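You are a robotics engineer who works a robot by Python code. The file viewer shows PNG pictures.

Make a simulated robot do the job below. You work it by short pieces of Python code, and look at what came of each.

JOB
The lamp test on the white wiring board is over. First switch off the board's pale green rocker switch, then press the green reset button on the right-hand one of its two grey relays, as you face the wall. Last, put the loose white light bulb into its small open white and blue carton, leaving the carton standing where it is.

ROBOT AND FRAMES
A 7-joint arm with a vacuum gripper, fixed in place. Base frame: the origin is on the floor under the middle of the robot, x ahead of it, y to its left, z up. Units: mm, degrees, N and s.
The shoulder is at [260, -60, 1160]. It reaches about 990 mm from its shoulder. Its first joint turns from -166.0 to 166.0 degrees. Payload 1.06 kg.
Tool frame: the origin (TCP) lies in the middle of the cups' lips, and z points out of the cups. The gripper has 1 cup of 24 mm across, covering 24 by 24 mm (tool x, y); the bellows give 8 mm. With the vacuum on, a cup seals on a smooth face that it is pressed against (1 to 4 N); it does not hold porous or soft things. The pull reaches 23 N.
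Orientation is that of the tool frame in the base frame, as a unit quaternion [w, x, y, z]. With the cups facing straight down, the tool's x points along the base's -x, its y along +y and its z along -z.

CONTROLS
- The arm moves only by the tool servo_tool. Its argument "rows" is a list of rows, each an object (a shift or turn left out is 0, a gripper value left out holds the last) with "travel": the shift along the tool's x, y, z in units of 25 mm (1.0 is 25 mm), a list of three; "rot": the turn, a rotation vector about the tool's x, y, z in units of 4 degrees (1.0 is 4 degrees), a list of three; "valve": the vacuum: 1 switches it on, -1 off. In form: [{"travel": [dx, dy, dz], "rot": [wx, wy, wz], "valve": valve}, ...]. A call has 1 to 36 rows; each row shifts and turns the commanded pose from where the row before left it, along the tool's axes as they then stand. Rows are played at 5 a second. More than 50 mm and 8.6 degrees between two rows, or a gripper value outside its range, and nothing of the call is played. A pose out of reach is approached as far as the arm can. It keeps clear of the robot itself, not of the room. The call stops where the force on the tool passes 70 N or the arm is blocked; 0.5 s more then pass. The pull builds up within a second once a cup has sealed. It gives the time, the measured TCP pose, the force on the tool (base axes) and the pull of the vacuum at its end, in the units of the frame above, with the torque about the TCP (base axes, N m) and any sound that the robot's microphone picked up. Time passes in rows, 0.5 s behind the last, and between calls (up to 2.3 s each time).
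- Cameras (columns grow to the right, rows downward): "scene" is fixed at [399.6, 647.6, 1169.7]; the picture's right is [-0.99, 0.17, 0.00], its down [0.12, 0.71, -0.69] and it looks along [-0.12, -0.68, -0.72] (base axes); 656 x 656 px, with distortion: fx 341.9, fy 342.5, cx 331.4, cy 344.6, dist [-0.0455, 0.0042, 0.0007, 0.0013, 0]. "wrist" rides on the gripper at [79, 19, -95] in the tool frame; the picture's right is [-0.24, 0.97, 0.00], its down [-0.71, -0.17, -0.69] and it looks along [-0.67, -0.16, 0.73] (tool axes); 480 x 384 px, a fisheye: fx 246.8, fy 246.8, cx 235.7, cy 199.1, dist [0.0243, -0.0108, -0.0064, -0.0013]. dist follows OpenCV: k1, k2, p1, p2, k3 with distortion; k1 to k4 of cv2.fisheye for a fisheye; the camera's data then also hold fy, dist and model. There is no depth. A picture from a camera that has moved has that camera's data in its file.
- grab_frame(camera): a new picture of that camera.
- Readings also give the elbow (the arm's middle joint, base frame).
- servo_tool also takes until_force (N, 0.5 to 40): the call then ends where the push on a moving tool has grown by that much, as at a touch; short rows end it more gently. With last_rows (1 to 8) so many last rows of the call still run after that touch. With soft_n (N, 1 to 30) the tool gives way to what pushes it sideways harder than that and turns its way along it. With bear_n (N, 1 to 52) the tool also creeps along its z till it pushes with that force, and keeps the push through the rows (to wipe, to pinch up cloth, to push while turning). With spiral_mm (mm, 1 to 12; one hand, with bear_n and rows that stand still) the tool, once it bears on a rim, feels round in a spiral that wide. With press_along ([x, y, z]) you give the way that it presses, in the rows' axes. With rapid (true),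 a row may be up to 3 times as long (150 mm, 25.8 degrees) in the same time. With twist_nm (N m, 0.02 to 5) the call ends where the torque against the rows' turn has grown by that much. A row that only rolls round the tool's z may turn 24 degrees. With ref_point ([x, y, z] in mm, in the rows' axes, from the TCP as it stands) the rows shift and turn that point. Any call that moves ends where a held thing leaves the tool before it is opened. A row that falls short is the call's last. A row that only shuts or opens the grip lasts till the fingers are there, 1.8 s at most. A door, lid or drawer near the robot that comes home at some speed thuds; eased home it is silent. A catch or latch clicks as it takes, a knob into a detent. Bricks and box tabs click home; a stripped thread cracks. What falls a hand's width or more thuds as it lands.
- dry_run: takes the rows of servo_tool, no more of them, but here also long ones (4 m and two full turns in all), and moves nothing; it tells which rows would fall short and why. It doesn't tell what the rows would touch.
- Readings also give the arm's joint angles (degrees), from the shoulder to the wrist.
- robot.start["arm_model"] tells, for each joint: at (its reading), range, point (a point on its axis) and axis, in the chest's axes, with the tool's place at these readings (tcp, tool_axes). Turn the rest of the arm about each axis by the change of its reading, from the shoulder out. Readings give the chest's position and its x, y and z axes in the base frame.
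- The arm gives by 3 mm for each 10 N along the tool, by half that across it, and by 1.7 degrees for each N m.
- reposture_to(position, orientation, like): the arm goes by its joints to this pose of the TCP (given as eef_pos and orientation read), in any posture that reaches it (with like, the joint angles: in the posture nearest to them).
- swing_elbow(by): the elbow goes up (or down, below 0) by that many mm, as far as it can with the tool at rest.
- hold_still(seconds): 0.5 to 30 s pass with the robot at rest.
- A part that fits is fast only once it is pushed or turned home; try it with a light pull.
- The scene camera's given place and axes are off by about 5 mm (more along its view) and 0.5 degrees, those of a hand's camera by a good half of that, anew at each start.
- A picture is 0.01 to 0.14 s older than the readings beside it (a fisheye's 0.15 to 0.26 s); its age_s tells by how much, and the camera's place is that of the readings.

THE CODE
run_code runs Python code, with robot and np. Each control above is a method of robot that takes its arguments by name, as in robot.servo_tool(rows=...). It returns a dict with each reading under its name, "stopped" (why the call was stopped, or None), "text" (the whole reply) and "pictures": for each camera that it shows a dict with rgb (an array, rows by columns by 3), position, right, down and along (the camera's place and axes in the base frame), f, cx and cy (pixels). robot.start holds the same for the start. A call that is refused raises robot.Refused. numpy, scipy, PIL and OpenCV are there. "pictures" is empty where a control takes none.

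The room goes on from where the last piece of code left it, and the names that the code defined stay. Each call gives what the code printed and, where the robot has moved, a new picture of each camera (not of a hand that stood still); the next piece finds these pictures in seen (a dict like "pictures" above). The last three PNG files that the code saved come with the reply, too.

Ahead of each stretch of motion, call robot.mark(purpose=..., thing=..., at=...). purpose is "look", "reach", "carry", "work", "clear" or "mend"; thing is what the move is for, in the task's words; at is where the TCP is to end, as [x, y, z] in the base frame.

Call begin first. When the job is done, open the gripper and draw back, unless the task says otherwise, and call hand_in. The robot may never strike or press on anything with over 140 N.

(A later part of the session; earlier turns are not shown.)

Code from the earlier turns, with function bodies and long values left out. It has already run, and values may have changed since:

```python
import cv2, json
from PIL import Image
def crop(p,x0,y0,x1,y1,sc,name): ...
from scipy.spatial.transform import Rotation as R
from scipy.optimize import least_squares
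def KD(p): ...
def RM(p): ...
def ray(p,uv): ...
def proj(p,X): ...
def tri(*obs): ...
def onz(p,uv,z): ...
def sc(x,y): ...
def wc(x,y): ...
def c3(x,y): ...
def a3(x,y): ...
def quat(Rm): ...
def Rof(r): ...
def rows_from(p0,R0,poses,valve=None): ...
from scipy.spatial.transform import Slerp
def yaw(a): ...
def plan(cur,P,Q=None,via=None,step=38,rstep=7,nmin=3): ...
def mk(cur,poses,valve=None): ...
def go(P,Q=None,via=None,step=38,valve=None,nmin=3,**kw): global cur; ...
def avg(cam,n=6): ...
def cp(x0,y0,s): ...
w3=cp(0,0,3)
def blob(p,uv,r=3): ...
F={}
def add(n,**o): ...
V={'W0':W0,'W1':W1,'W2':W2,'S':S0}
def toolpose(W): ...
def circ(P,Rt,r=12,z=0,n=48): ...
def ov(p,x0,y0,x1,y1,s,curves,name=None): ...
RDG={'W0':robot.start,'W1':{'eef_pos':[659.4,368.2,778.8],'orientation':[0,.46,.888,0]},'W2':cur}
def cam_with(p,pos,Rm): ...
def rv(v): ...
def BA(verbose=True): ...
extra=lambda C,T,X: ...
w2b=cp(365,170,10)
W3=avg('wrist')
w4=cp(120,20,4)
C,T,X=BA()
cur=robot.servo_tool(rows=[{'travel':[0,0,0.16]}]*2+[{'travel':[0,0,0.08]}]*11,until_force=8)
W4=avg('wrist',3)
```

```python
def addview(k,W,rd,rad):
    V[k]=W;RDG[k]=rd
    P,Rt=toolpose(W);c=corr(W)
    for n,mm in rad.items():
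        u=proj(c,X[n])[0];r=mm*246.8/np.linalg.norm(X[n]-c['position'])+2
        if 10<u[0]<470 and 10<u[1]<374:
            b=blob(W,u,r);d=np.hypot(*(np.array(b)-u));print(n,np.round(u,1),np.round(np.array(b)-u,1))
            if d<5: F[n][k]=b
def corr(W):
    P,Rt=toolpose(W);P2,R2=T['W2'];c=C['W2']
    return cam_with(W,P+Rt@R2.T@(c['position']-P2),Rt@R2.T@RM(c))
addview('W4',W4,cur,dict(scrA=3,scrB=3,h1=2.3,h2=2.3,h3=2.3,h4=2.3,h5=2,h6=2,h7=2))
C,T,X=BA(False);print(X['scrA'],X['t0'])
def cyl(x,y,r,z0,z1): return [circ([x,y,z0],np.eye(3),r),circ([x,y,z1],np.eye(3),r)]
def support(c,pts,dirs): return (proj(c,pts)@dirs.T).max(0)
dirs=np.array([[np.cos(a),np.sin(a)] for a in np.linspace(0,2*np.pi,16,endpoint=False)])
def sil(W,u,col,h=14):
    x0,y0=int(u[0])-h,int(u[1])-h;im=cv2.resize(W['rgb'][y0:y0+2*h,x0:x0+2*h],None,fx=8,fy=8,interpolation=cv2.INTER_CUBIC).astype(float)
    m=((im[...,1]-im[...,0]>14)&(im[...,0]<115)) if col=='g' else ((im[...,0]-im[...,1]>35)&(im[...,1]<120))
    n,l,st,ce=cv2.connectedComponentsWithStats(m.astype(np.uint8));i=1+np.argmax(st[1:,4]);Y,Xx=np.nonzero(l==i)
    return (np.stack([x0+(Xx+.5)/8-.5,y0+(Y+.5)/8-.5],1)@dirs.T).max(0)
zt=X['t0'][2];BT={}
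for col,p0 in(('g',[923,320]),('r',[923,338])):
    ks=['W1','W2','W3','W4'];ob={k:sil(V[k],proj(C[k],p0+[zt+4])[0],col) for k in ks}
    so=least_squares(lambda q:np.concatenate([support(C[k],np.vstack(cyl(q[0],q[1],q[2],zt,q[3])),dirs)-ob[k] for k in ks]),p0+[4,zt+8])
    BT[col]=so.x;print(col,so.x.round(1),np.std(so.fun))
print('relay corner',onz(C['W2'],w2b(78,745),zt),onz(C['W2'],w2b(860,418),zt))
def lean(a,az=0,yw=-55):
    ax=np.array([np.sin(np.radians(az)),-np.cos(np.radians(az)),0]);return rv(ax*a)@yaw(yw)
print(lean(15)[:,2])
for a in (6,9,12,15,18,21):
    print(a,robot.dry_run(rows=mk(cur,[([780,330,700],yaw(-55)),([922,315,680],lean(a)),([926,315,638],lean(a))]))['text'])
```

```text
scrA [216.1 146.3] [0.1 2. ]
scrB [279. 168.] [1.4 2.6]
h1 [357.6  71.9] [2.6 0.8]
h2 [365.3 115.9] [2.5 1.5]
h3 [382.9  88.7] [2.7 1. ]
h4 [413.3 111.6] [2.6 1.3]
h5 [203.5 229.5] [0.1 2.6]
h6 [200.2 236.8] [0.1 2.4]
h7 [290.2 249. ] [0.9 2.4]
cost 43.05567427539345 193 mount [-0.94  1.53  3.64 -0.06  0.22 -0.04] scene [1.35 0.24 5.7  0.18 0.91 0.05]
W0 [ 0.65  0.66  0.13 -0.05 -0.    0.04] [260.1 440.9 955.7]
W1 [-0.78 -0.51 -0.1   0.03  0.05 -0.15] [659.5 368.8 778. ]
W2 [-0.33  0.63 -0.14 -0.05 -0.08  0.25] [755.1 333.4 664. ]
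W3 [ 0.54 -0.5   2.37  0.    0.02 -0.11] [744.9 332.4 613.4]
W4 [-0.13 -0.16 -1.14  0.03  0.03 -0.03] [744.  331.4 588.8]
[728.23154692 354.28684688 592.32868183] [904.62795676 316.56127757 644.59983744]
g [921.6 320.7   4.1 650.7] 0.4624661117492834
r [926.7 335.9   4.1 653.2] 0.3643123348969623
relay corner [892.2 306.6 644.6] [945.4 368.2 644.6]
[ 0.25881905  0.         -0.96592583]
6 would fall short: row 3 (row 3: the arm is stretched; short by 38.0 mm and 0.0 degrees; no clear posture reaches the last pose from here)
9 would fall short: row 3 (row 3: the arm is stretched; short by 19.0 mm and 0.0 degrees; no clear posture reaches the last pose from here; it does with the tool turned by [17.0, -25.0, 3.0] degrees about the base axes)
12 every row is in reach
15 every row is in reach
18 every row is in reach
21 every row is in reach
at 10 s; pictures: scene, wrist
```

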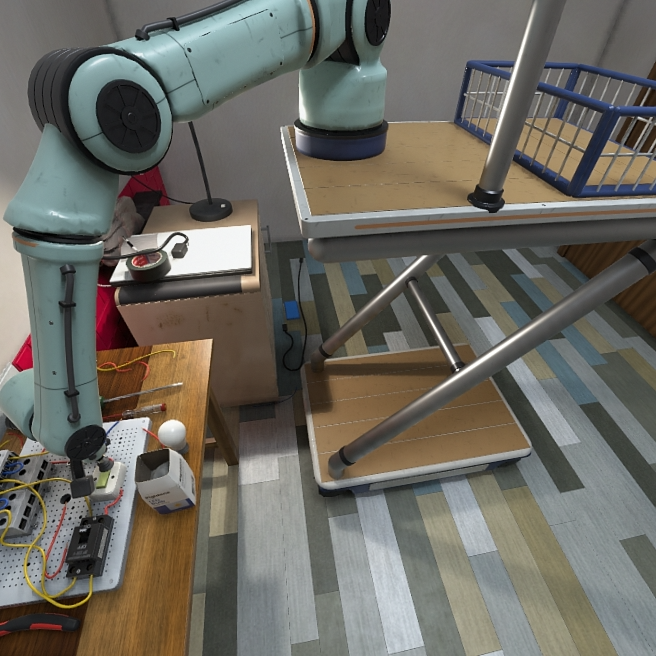

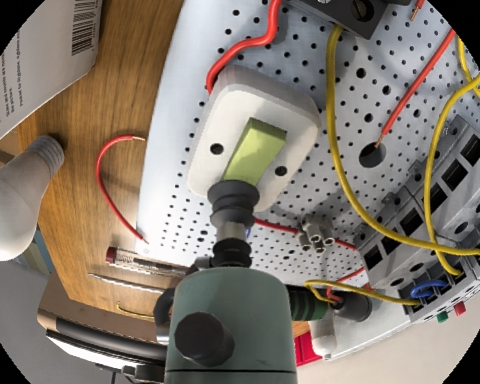

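```python
V.pop('W4')
for o in F.values(): o.pop('W4',None)
C,T,X=BA(False)
QL=lean(15,10)
print(robot.dry_run(rows=mk(cur,[([780,330,700],yaw(-55)),([925,313,668],QL),([926,313,630],QL)]))['text'])
robot.mark(purpose='reach',thing='green reset button on the right-hand relay',at=[925,313,670])
ps=plan(cur,[925,313,670],QL,via=[[744,332,715],[900,315,735]],step=36)
# keep the cup square till it has left the rocker
n=len(ps);sl=Slerp([0,1],R.from_matrix([Rof(cur),QL]));u=np.clip((np.arange(1,n+1)-2)/(n-2),0,1);u=3*u**2-2*u**3
ps=[(p,sl(a).as_matrix()) for (p,_),a in zip(ps,u)]
print(np.array([p for p,_ in ps]).round())
rows=mk(cur,ps);d=robot.dry_run(rows=rows)['text'];print(d)
if 'every row' in d:
    cur=robot.servo_tool(rows=rows);print(cur['text'])
    W5=avg('wrist');S5=avg('scene')
    crop(W5,150,60,330,230,6,'a.png');crop(S5,75,450,135,510,12,'b.png')
```

```text
cost 37.635046723397934 169 mount [-1.13  1.62  3.81 -0.01  0.24 -0.02] scene [2.15 0.81 6.22 0.18 1.03 0.  ]
W0 [ 0.51  0.65  0.17 -0.04  0.01  0.04] [260.  440.9 955.8]
W1 [-0.92 -0.42 -0.25  0.04  0.07 -0.16] [659.4 368.9 777.8]
W2 [-0.24  0.51 -0.91 -0.05 -0.07  0.24] [755.2 333.3 663.2]
W3 [ 0.56 -0.67  1.3   0.01  0.03 -0.11] [744.9 332.2 612.3]
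every row is in reach
[[744. 332. 596.]
 [746. 331. 613.]
 [753. 331. 637.]
 [768. 329. 664.]
 [794. 327. 687.]
 [826. 323. 702.]
 [860. 320. 706.]
 [891. 316. 701.]
 [912. 314. 689.]
 [922. 313. 676.]
 [925. 313. 670.]]
every row is in reach
time_s: 12.9
eef_pos: [924.4, 313.4, 668.0]
orientation: [0.103, 0.459, 0.879, 0.076]
wrist_force: [0.1, 0.0, 1.5]
moment: [0.03, -0.01, 0.01]
pull: 0.0
joint angles: [-36.3, 97.0, -0.8, 35.8, -10.6, 34.5, 99.8]
elbow: [587.8, 178.1, 1069.5]
joints allow a turn about the tool's z of: [80.0, -300.0]
chest position: [261.9, 0.7, 1158.7]
chest axes: [[1.0, -0.0001, -0.0013], [0.0001, 1.0, -0.0006], [0.0013, 0.0006, 1.0]]
taken
taken
at 13 s; pictures: scene, wrist, a.png, b.png
```

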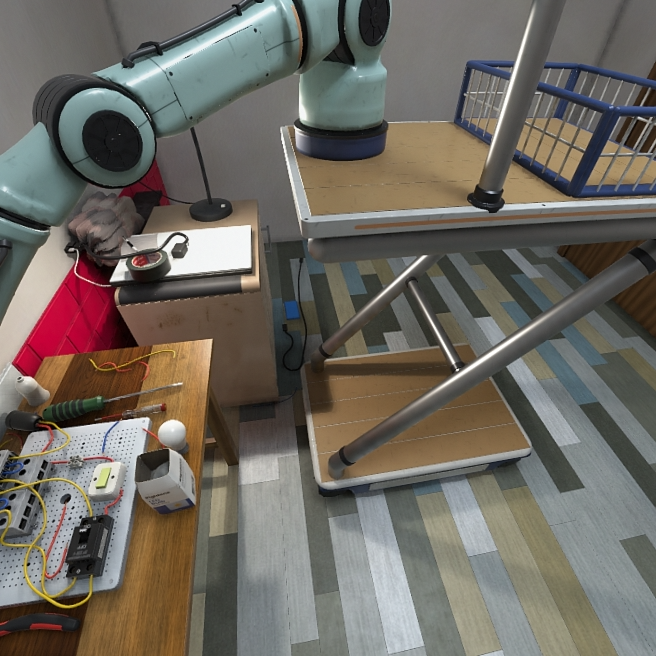

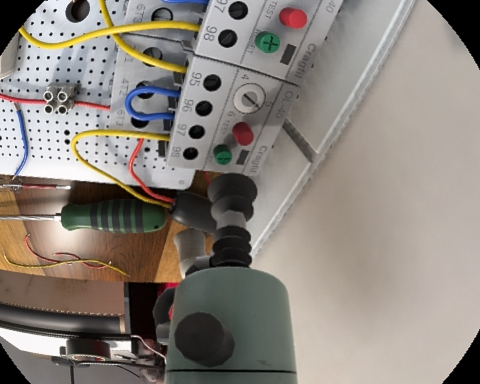

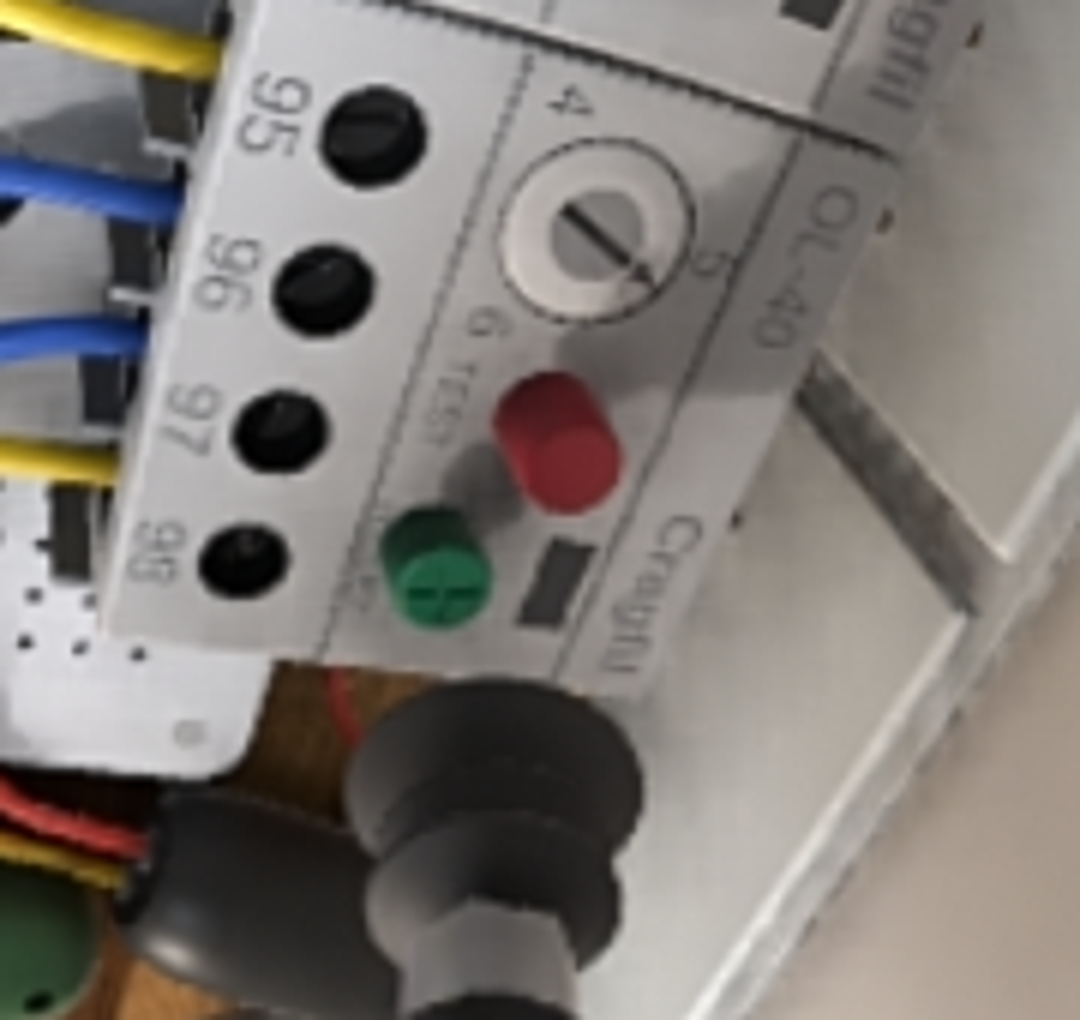

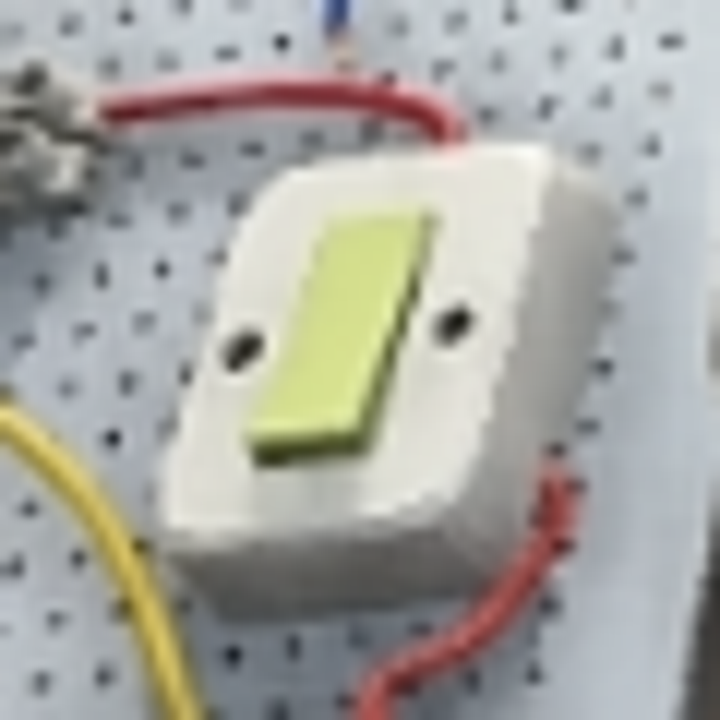

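```python
addview('W5',W5,cur,dict(t0=4,t1=4,t2=4,t3=4,t4=4,h7=2))
w5=cp(150,60,6)
add('green',W5=(w5(443,588),0));add('red',W5=(w5(571,470),0))
C,T,X=BA(False)
for n in('t0','green','red','scrA','h1'):print(n,X[n].round(1))
zt=X['t0'][2]
for col,p0 in(('g',[922,320]),('r',[927,336])):
    ks=['W1','W2','W3','W5'];ob={k:sil(V[k],proj(C[k],p0+[zt+4])[0],col,18) for k in ks}
    so=least_squares(lambda q:np.concatenate([support(C[k],np.vstack(cyl(q[0],q[1],q[2],zt,q[3])),dirs)-ob[k] for k in ks]),p0+[4,zt+8])
    BT[col]=so.x;print(col,so.x.round(1),np.std(so.fun))
```

```text
t0 [189.1 155.1] [ 1.  -1.7]
t1 [195.4 133.8] [ 0.9 -2. ]
t2 [202.6 110.3] [ 0.8 -2. ]
t3 [210.7  85.1] [ 1.2 -2.4]
t4 [226.3  40.8] [ 1.  -2.5]
h7 [ 65.8 133.1] [ 0.7 -1. ]
cost 39.34002984082487 191 mount [-0.92  1.54  3.77  0.02  0.18 -0.12] scene [1.53 0.96 5.77 0.11 1.   0.09]
W0 [ 0.49  0.61  0.17 -0.04  0.02  0.03] [260.  440.9 955.8]
W1 [-0.9  -0.36 -0.31  0.04  0.08 -0.14] [659.4 368.9 777.7]
W2 [-0.21  0.66 -0.82 -0.06 -0.07  0.26] [755.2 333.4 663.3]
W3 [ 0.59 -0.58  1.43  0.01  0.01 -0.1 ] [744.9 332.3 612.4]
W5 [-0.37 -0.59  0.28 -0.02  0.   -0.01] [924.8 313.6 667.5]
t0 [905.5 316.4 643.3]
green [921.3 321.4 650. ]
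red [927.  336.1 652. ]
scrA [728.3 353.9 591. ]
h1 [778.8 407.4 568.3]
g [922.  320.4   4.1 649.6] 0.6480121808109609
r [927.3 335.8   4.4 651.7] 0.3259218115757133
at 13 s; pictures: none, as the robot has not moved
```

```python
robot.mark(purpose='work',thing='green reset button on the right-hand relay',at=[925,313,647])
Rt=Rof(cur)
rows=[{'travel':(Rt.T@np.array([0.25,0,-4])/25).tolist()}]*3+[{'travel':(Rt.T@np.array([0.05,0,-2])/25).tolist()}]*11
cur=robot.servo_tool(rows=rows,until_force=9);print(cur['text'])
W6=avg('wrist',3)
crop(W6,180,110,300,230,8,'a.png')
```

```text
time_s: 15.9
eef_pos: [927.7, 313.7, 646.4]
orientation: [0.102, 0.461, 0.878, 0.079]
wrist_force: [0.1, -1.7, 5.1]
moment: [0.05, 0.03, 0.04]
pull: 0.1
joint angles: [-35.4, 103.4, 2.2, 25.0, -13.4, 38.7, 99.5]
elbow: [579.1, 168.6, 1025.5]
joints allow a turn about the tool's z of: [80.0, -290.0]
chest position: [261.7, 0.5, 1158.8]
chest axes: [[1.0, 0.0, -0.0011], [0.0, 1.0, -0.0004], [0.0011, 0.0004, 1.0]]
heard: click
stopped in row 12: the force on the tool changed by as much as was asked; the commanded pose now lies on the row's line, as far along as the tool got
taken
at 16 s; pictures: scene, wrist, a.png
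```

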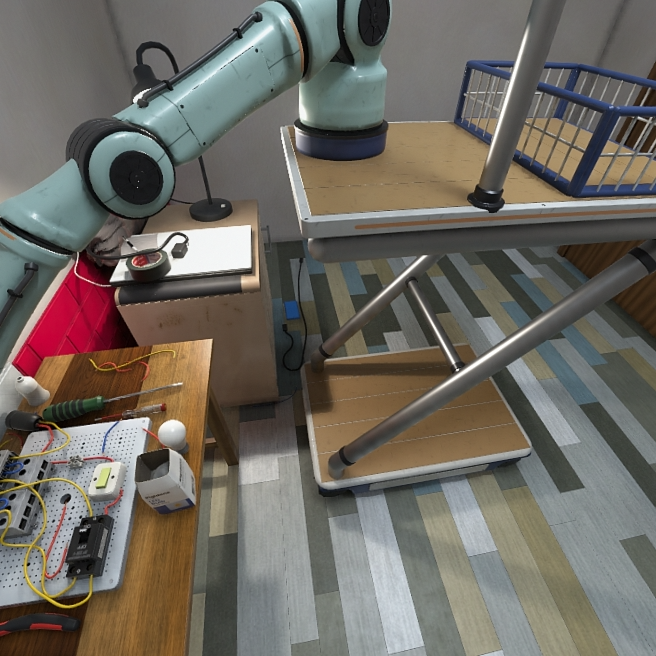

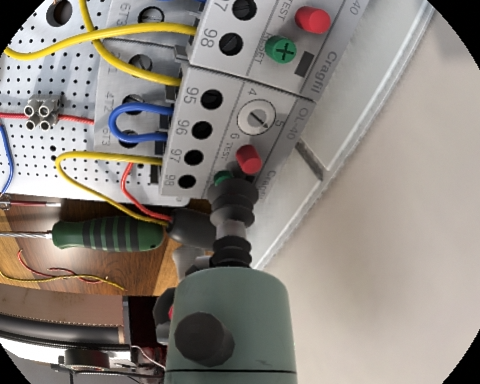

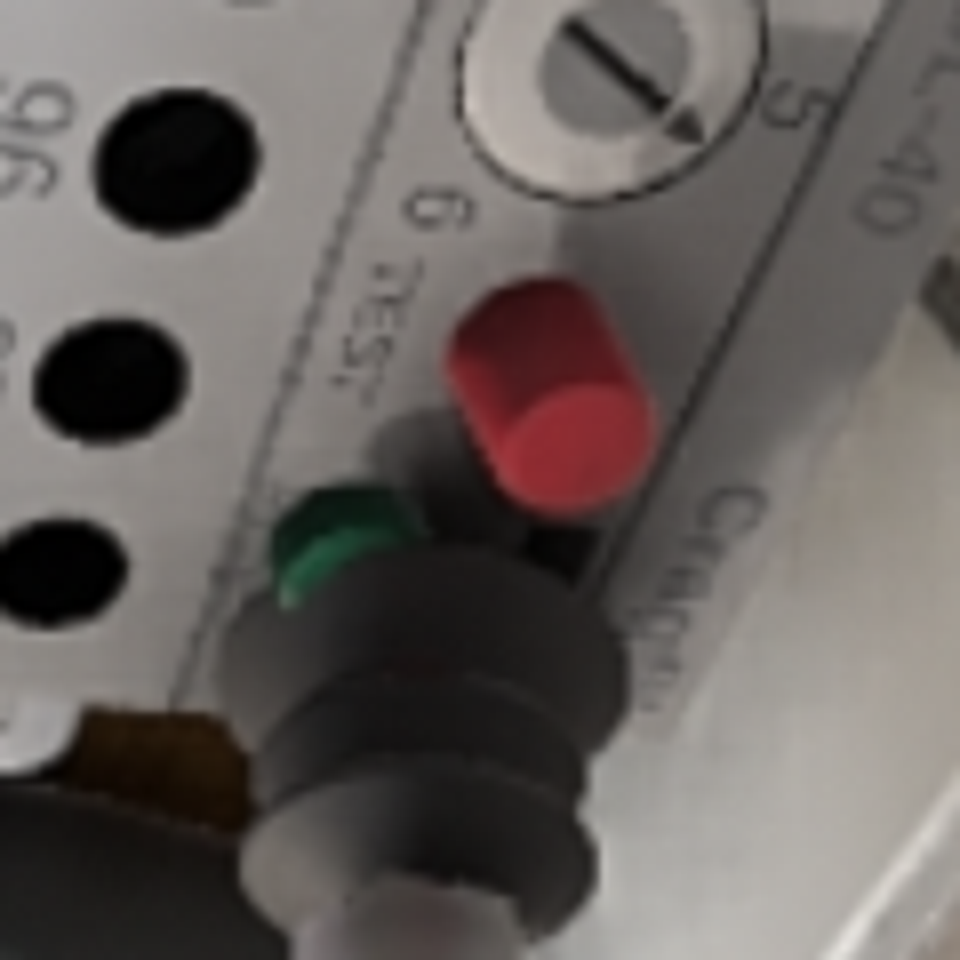

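```python
def subpix(W,u):
    return np.stack([cv2.remap(W['rgb'][...,i].astype(np.float32),u[:,0].astype(np.float32)[None],u[:,1].astype(np.float32)[None],cv2.INTER_LINEAR)[0] for i in range(3)],1)
def sphere_outline(c,P,r,n=72):
    d=np.array(P)-c['position'];L=np.linalg.norm(d);d=d/L;e1=np.cross(d,[0,0,1.]);e1/=np.linalg.norm(e1);e2=np.cross(e1,d)
    a=np.linspace(0,2*np.pi,n);rr=r*np.sqrt(1-(r/L)**2);return np.array(P)-d*r*r/L+rr*(np.cos(a)[:,None]*e1+np.sin(a)[:,None]*e2),a
wa7=cp(150,15,7);sb9=cp(125,410,9)
BO={'W1':[wa7(*u) for u in [(93,850),(105,905),(150,965),(230,991),(310,970),(362,915),(381,845),(105,785)]],
    'W2':[w3(*u) for u in [(63,415),(72,455),(100,492),(145,509),(190,497),(222,462),(72,368),(100,335)]],
    'S':[sb9(*u) for u in [(297,220),(310,160),(360,108),(430,87),(495,105),(538,155),(550,205),(310,275)]]}
def fitb():
    def r_(q):
        o=[]
        for k,us in BO.items():
            for u in us:
                a,d=ray(C[k],u);o.append((np.linalg.norm(np.cross(q[:3]-a,d))-q[3])*300/np.linalg.norm(q[:3]-a))
        return o
    so=least_squares(r_,[630,295,620,24]);print('bulb',so.x.round(1),np.std(so.fun));return so.x
B=fitb()
print('base',tri((C['W2'],w3(262,308)),(C['S'],sb9(518,340))),onz(C['W2'],w3(262,308),556),onz(C['W1'],wa7(298,690),556),onz(C['S'],sb9(518,340),556))
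for n,a,b in [('-x+y',(172,238),(388,578)),('+x+y',(590,305),(97,648)),('+x-y',(505,660),(118,410)),('-x-y',(120,585),(392,348))]:
    print(n,tri((C['W1'],wa7(*a)),(C['S'],sb9(*b))))
print('+x-y',tri((C['W1'],wa7(505,660)),(C['W2'],w3(48,262))))
ov(C['W1'],150,15,260,170,7,[sphere_outline(C['W1'],B[:3],B[3])[0],circ([B[0],B[1],556],np.eye(3),13)],'a.png')
ov(C['W2'],0,0,150,180,6,[sphere_outline(C['W2'],B[:3],B[3])[0],circ([B[0],B[1],556],np.eye(3),13)],'b.png')
ov(C['W3'],0,0,150,240,5,[sphere_outline(C['W3'],B[:3],B[3])[0],circ([B[0],B[1],556],np.eye(3),13)],'c.png')
```

```text
bulb [624.5 299.2 619.8  23.8] 0.5414155806777662
base (array([624.6, 299. , 560.2]), [1.7, 1.7]) [622.8 298.6 556. ] [624.9 298.8 556. ] [626.4 294.7 556. ]
-x+y (array([598.5, 403.8, 677. ]), [0.8, 0.8])
+x+y (array([643. , 411.2, 680.1]), [0.2, 0.2])
+x-y (array([649.3, 367.7, 677.8]), [0.0, 0.0])
-x-y (array([603.7, 362.3, 678.1]), [0.4, 0.4])
+x-y (array([649.4, 366.9, 677.1]), [0.5, 0.5])
at 16 s; pictures: a.png, b.png, c.png
```

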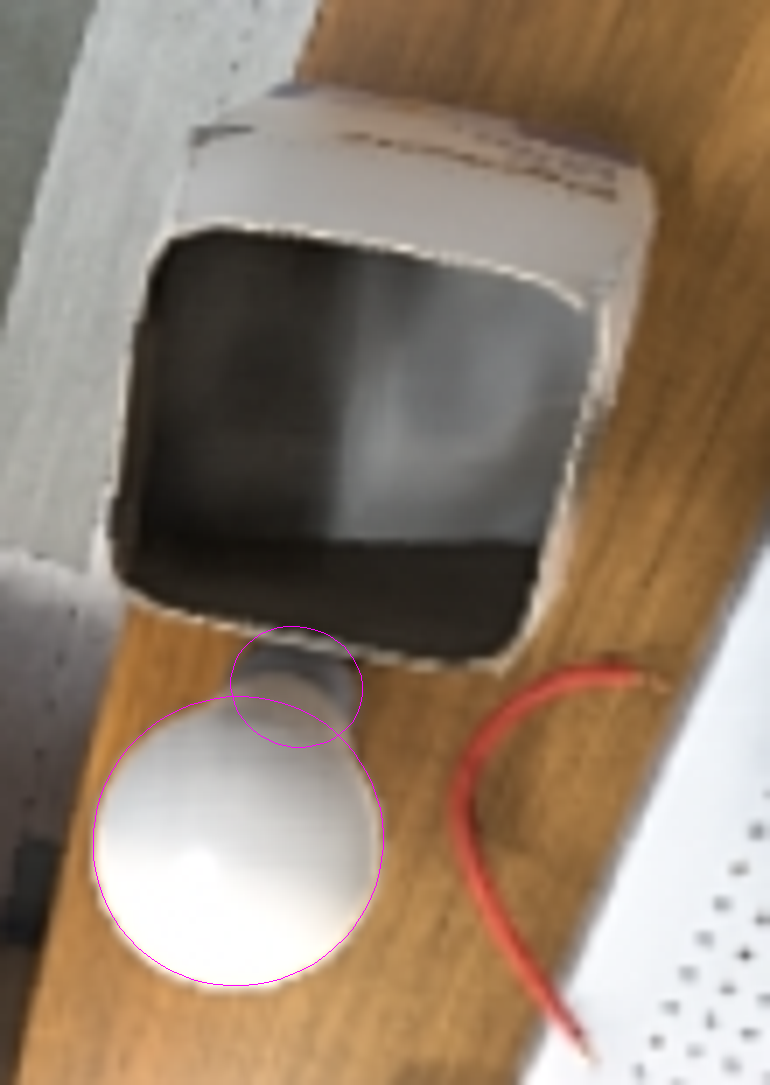

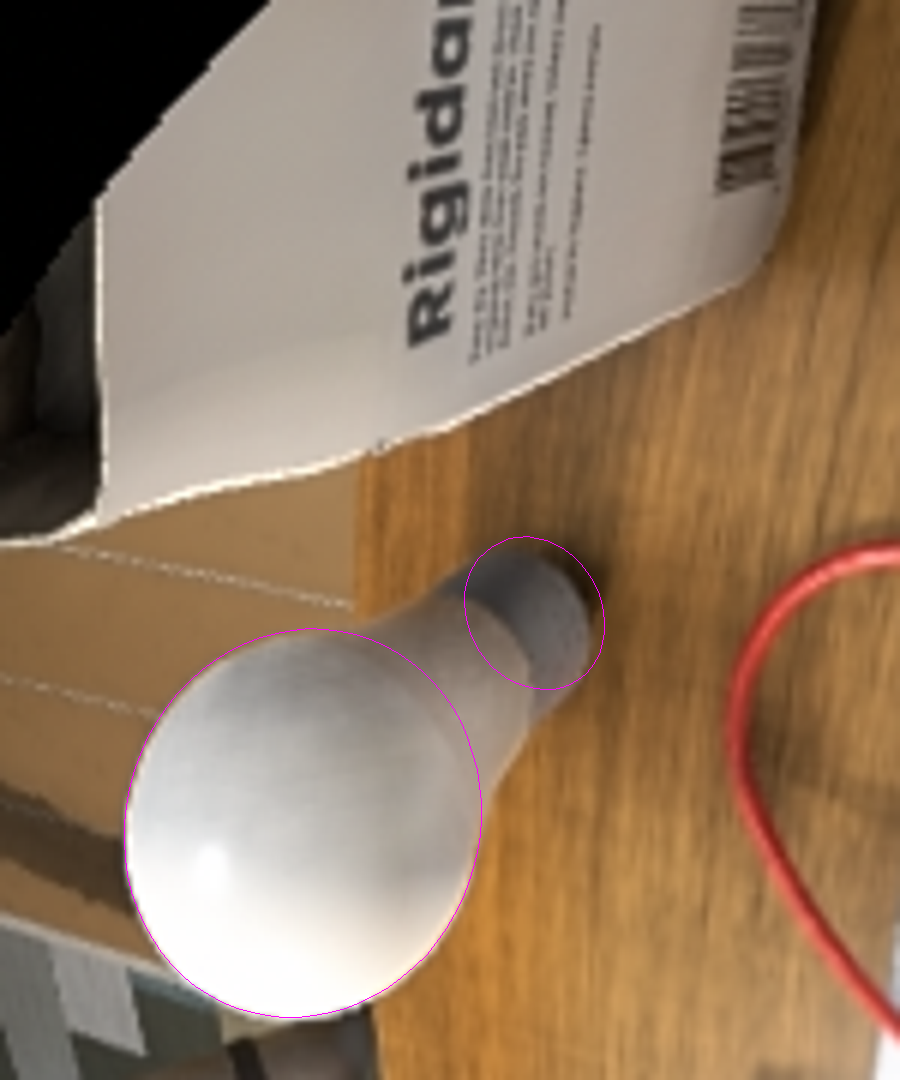

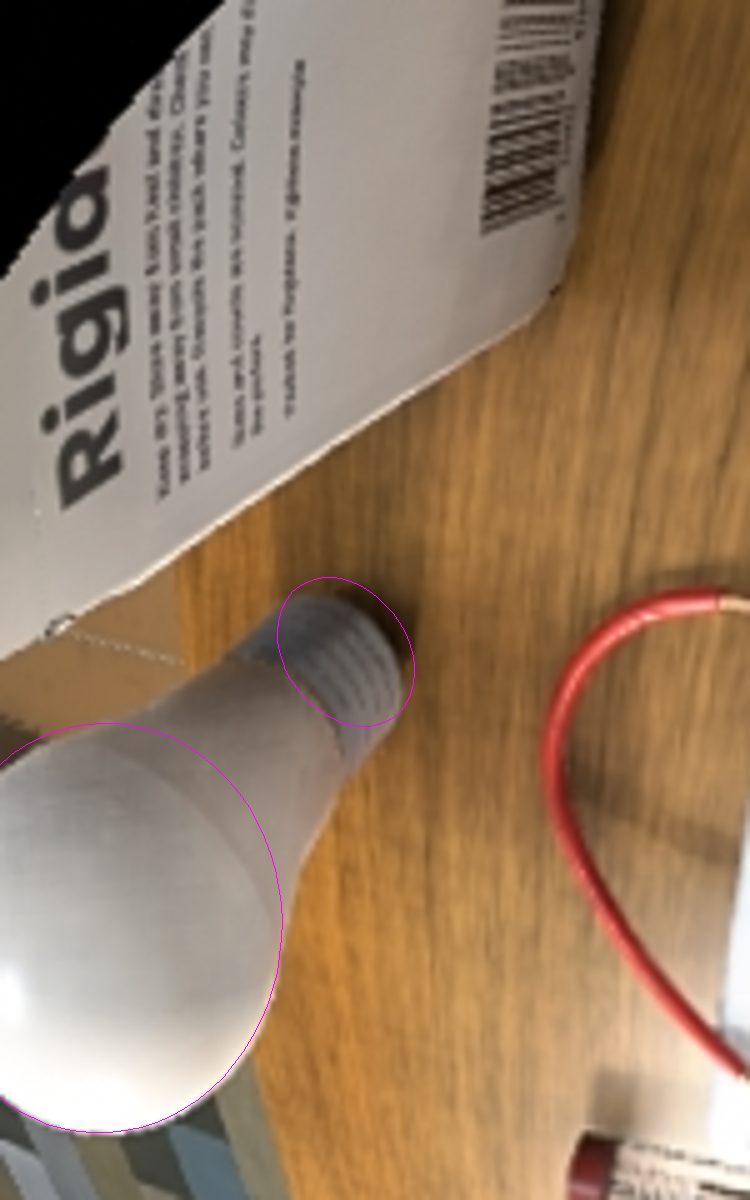

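```python
def ortho(c,cx,cy,z,h=40,s=8,r=None,rgb=None):
    g=(np.arange(2*h*s)+.5)/s-h;GX,GY=np.meshgrid(cx+g,cy-g)
    u=proj(c,np.stack([GX.ravel(),GY.ravel(),np.full(GX.size,z)],1)).astype(np.float32)
    im=cv2.remap(c['rgb'] if rgb is None else rgb,u[:,0].reshape(GX.shape),u[:,1].reshape(GX.shape),cv2.INTER_CUBIC)
    im=(255*(im/255.)**.7).astype(np.uint8)
    if r: cv2.circle(im,(h*s,h*s),int(round(r*s)),(255,0,255),1);cv2.drawMarker(im,(h*s,h*s),(255,0,255))
    return im
Image.fromarray(np.hstack([ortho(C['W1'],624,386,677.5,r=23.8),ortho(C['S'],624,386,677.5,r=23.8,rgb=S5['rgb'])])).save('a.png')
Image.fromarray(np.hstack([ortho(C['W2'],624,386,677.5,r=23.8),ortho(C['W0'],624,386,677.5,r=23.8)])).save('b.png')
print('base',[onz(C['S'],a3(*u),556) for u in [(485,910),(765,840),(760,620)]],onz(C['W3'],(550/5,300/5),556),onz(C['W3'],(600/5,20/5),556))
```

```text
base [array([649.5, 415.6, 556. ]), array([590.9, 409.3, 556. ]), array([596.5, 358.9, 556. ])] [653.6 359.6 556. ] [651.9 395.6 556. ]
at 16 s; pictures: a.png, b.png
```

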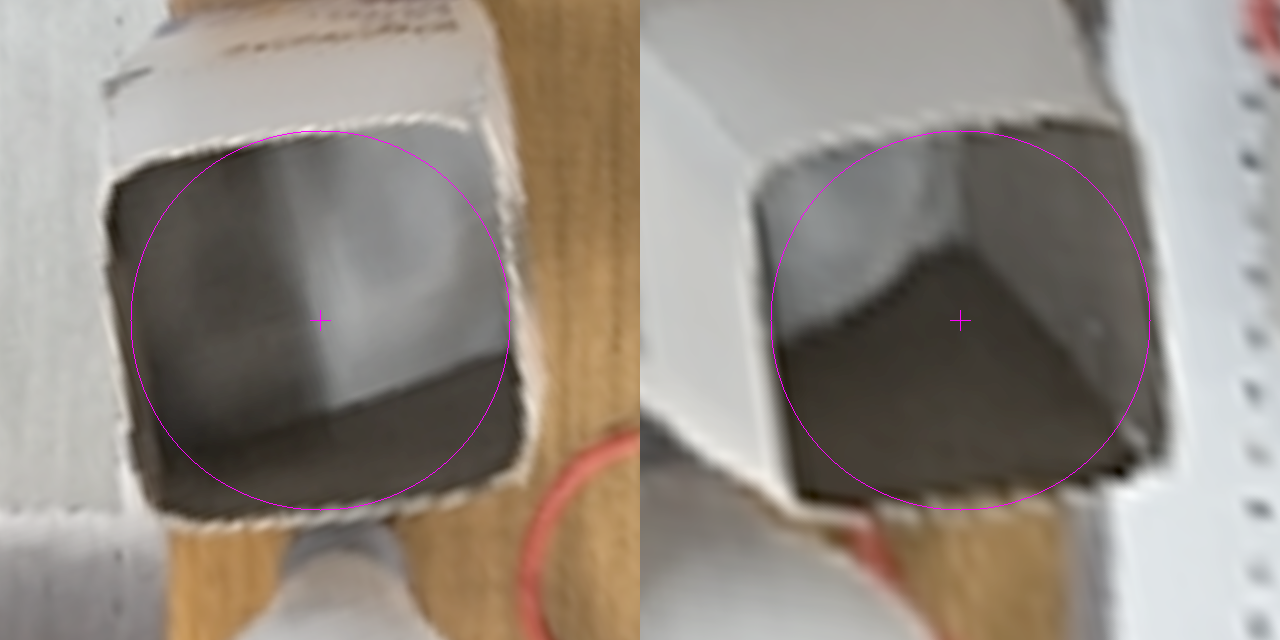

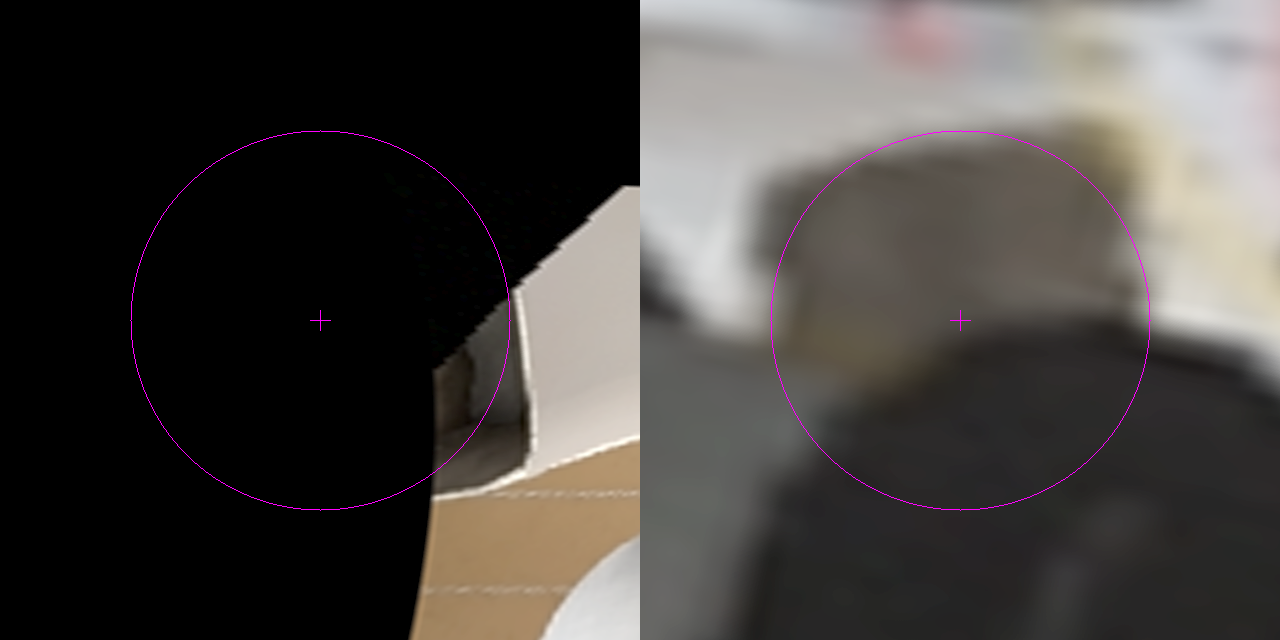

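```python
def bright(p,g=.55):
    q=dict(p);q['rgb']=(255*(p['rgb']/255.)**g).astype(np.uint8);return q
P,Rt=T['W0']
ov(bright(C['S']),390,200,520,350,7,[circ(P,Rt),circ(P,Rt,19,-54),circ(P,Rt,25,-35)],'a.png')
P,Rt=T['W5']
ov(bright(C['W5']),140,160,310,384,5,[circ(P,Rt),circ(P,Rt,19,-54),circ(P,Rt,25,-35)],'b.png')
P,Rt=T['W1']
ov(bright(C['W1']),140,230,250,360,8,[circ(P,Rt),circ(P,Rt,19,-54),circ(P,Rt,25,-35)],'c.png')
```

```text
at 16 s; pictures: a.png, b.png, c.png
```

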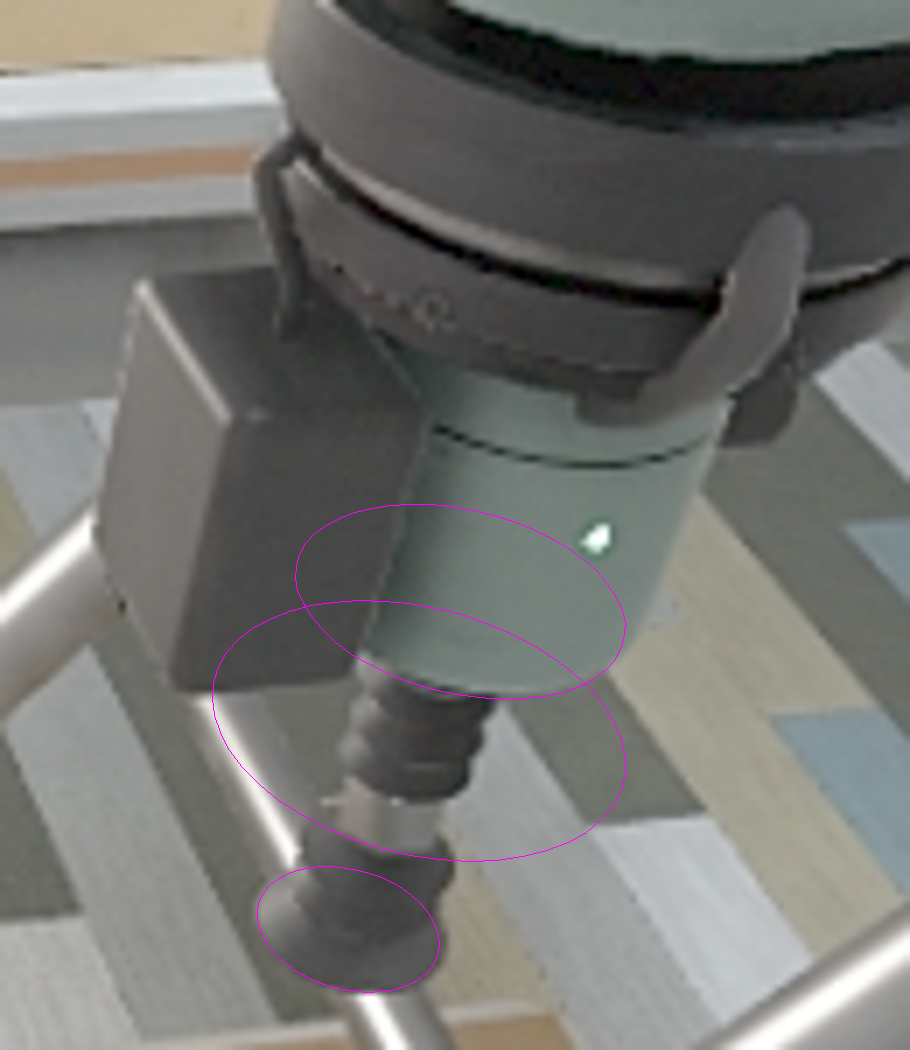

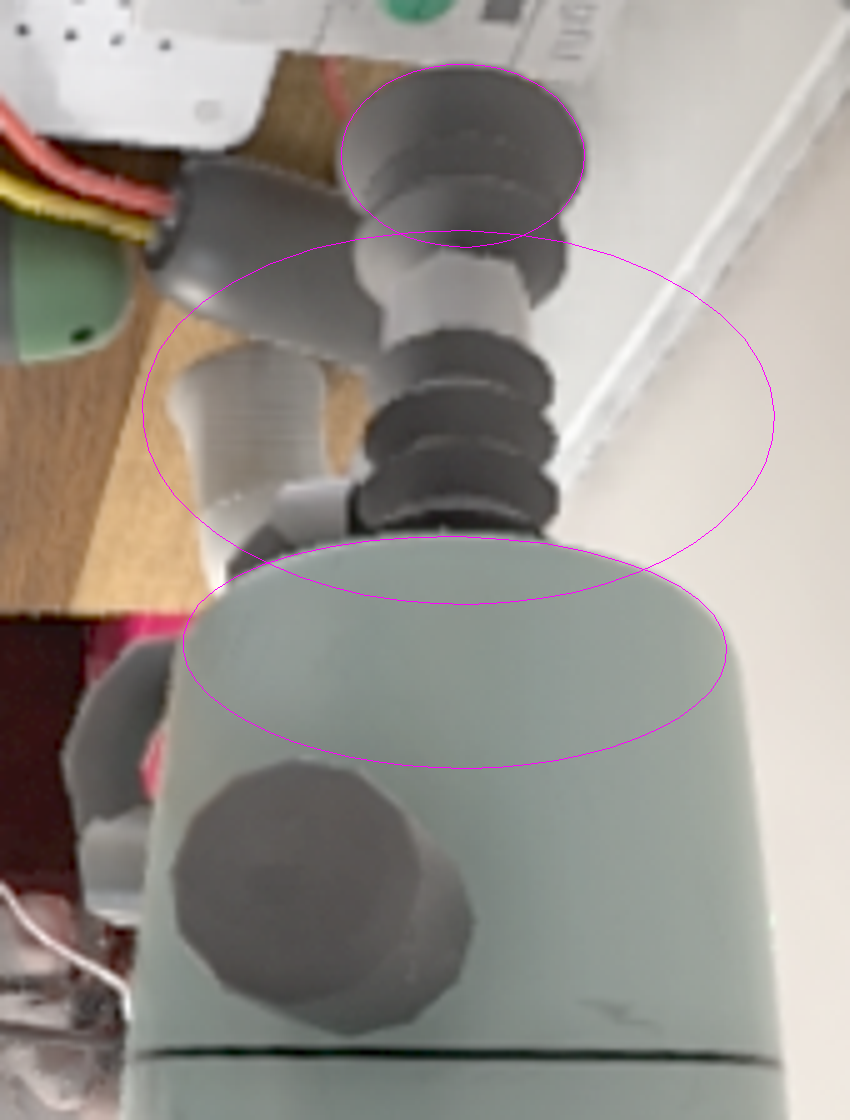

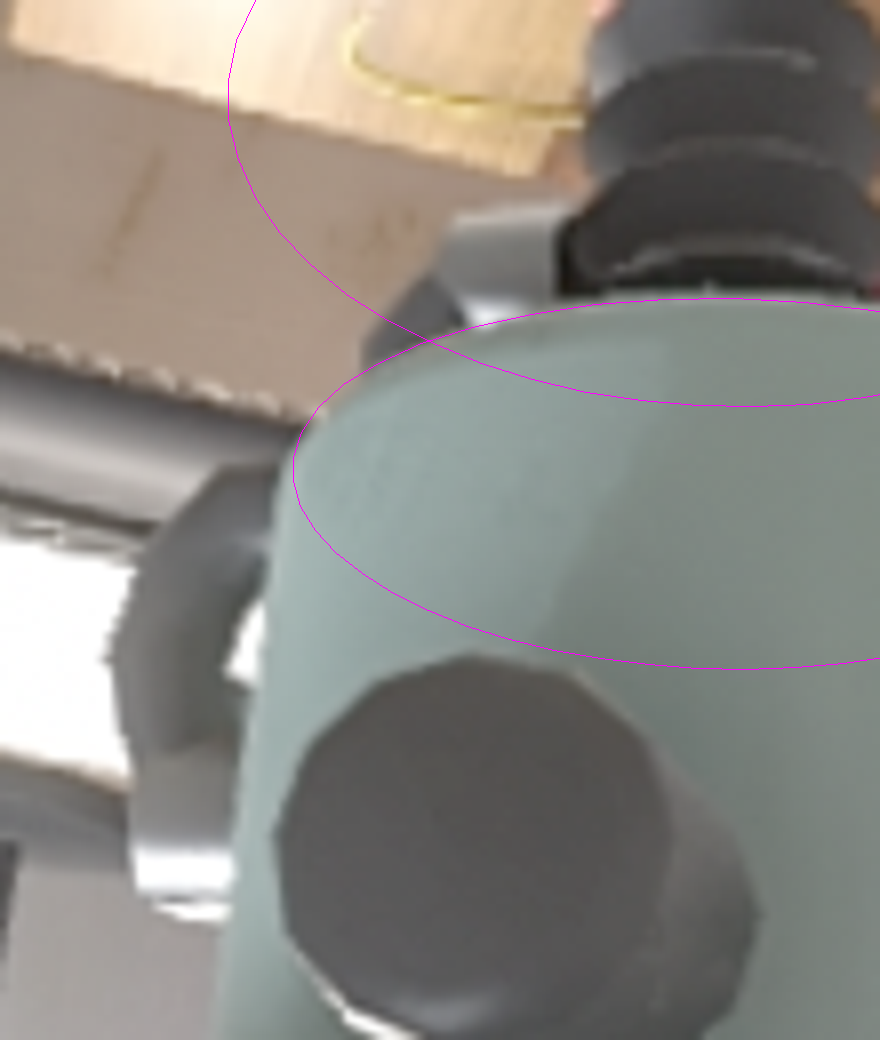

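```python
robot.mark(purpose='reach',thing='loose white light bulb',at=[624.5,299.2,660])
QB=yaw(-55)
ps=plan(cur,[624.5,299.2,660],QB,via=[[922,313,750],[630,295,765]],step=40)
n=len(ps);sl=Slerp([0,1],R.from_matrix([Rof(cur),QB]));u=np.clip((np.arange(1,n+1)-2)/(n-3),0,1);u=3*u**2-2*u**3
ps=[(p,sl(a).as_matrix()) for (p,_),a in zip(ps,u)]
rows=mk(cur,ps);d=robot.dry_run(rows=rows)['text'];print(d)
if 'every row' in d:
    cur=robot.servo_tool(rows=rows);print(cur['text'])
    W7=avg('wrist');S7=avg('scene')
    c=corr(W7);ov(c,130,0,350,220,5,[sphere_outline(c,B[:3],B[3])[0]],'a.png')
```

```text
every row is in reach
time_s: 19.2
eef_pos: [623.6, 297.3, 656.0]
orientation: [0.003, 0.459, 0.888, 0.002]
wrist_force: [-0.4, -0.8, -0.2]
moment: [0.0, 0.01, -0.02]
pull: 0.0
joint angles: [-53.6, 77.7, -1.7, 92.8, 8.9, 9.3, 99.1]
elbow: [504.3, 271.5, 1211.4]
joints allow a turn about the tool's z of: [110.0, -360.0]
chest position: [261.7, 0.9, 1158.8]
chest axes: [[1.0, 0.0, -0.0011], [0.0, 1.0, -0.0007], [0.0011, 0.0007, 1.0]]
taken
taken
at 19 s; pictures: scene, wrist, a.png
```

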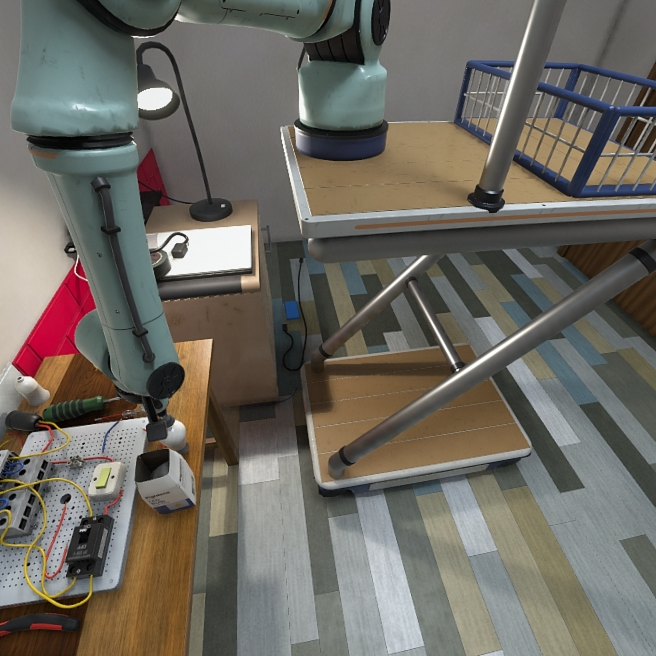

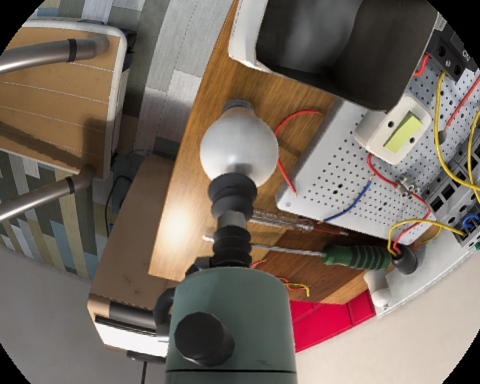

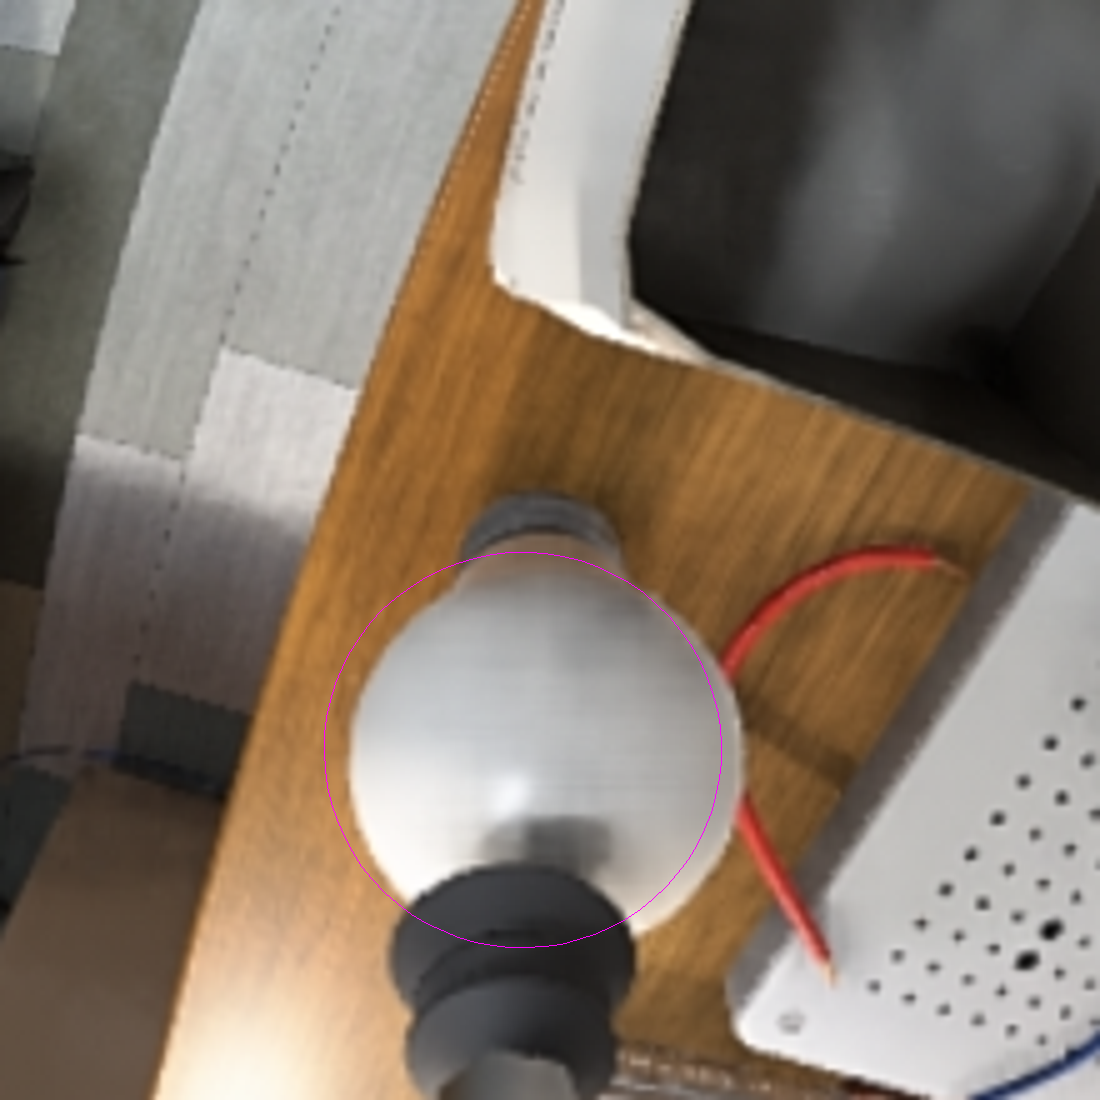

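```python
print(toolpose(W7)[0])
V['W7']=W7;RDG['W7']=cur
c=corr(W7)
print({n:proj(c,X[n])[0].round(1) for n in('scrA','scrB','h5','h6','h7','sdtip','tcorner')})
crop(W7,320,90,480,240,7,'a.png')
crop(bright(W7),220,0,450,130,6,'b.png')
crop(W7,130,200,240,290,8,'c.png')
```

```text
[624.31412184 297.05575187 656.13949721]
{'scrA': array([386.8, 122.5]), 'scrB': array([408.7, 138.4]), 'h5': array([336.9, 184.4]), 'h6': array([331.7, 190.8]), 'h7': array([382.3, 202.4]), 'sdtip': array([201.1, 236.7]), 'tcorner': array([145.5, 272.6])}
at 19 s; pictures: a.png, b.png, c.png
```

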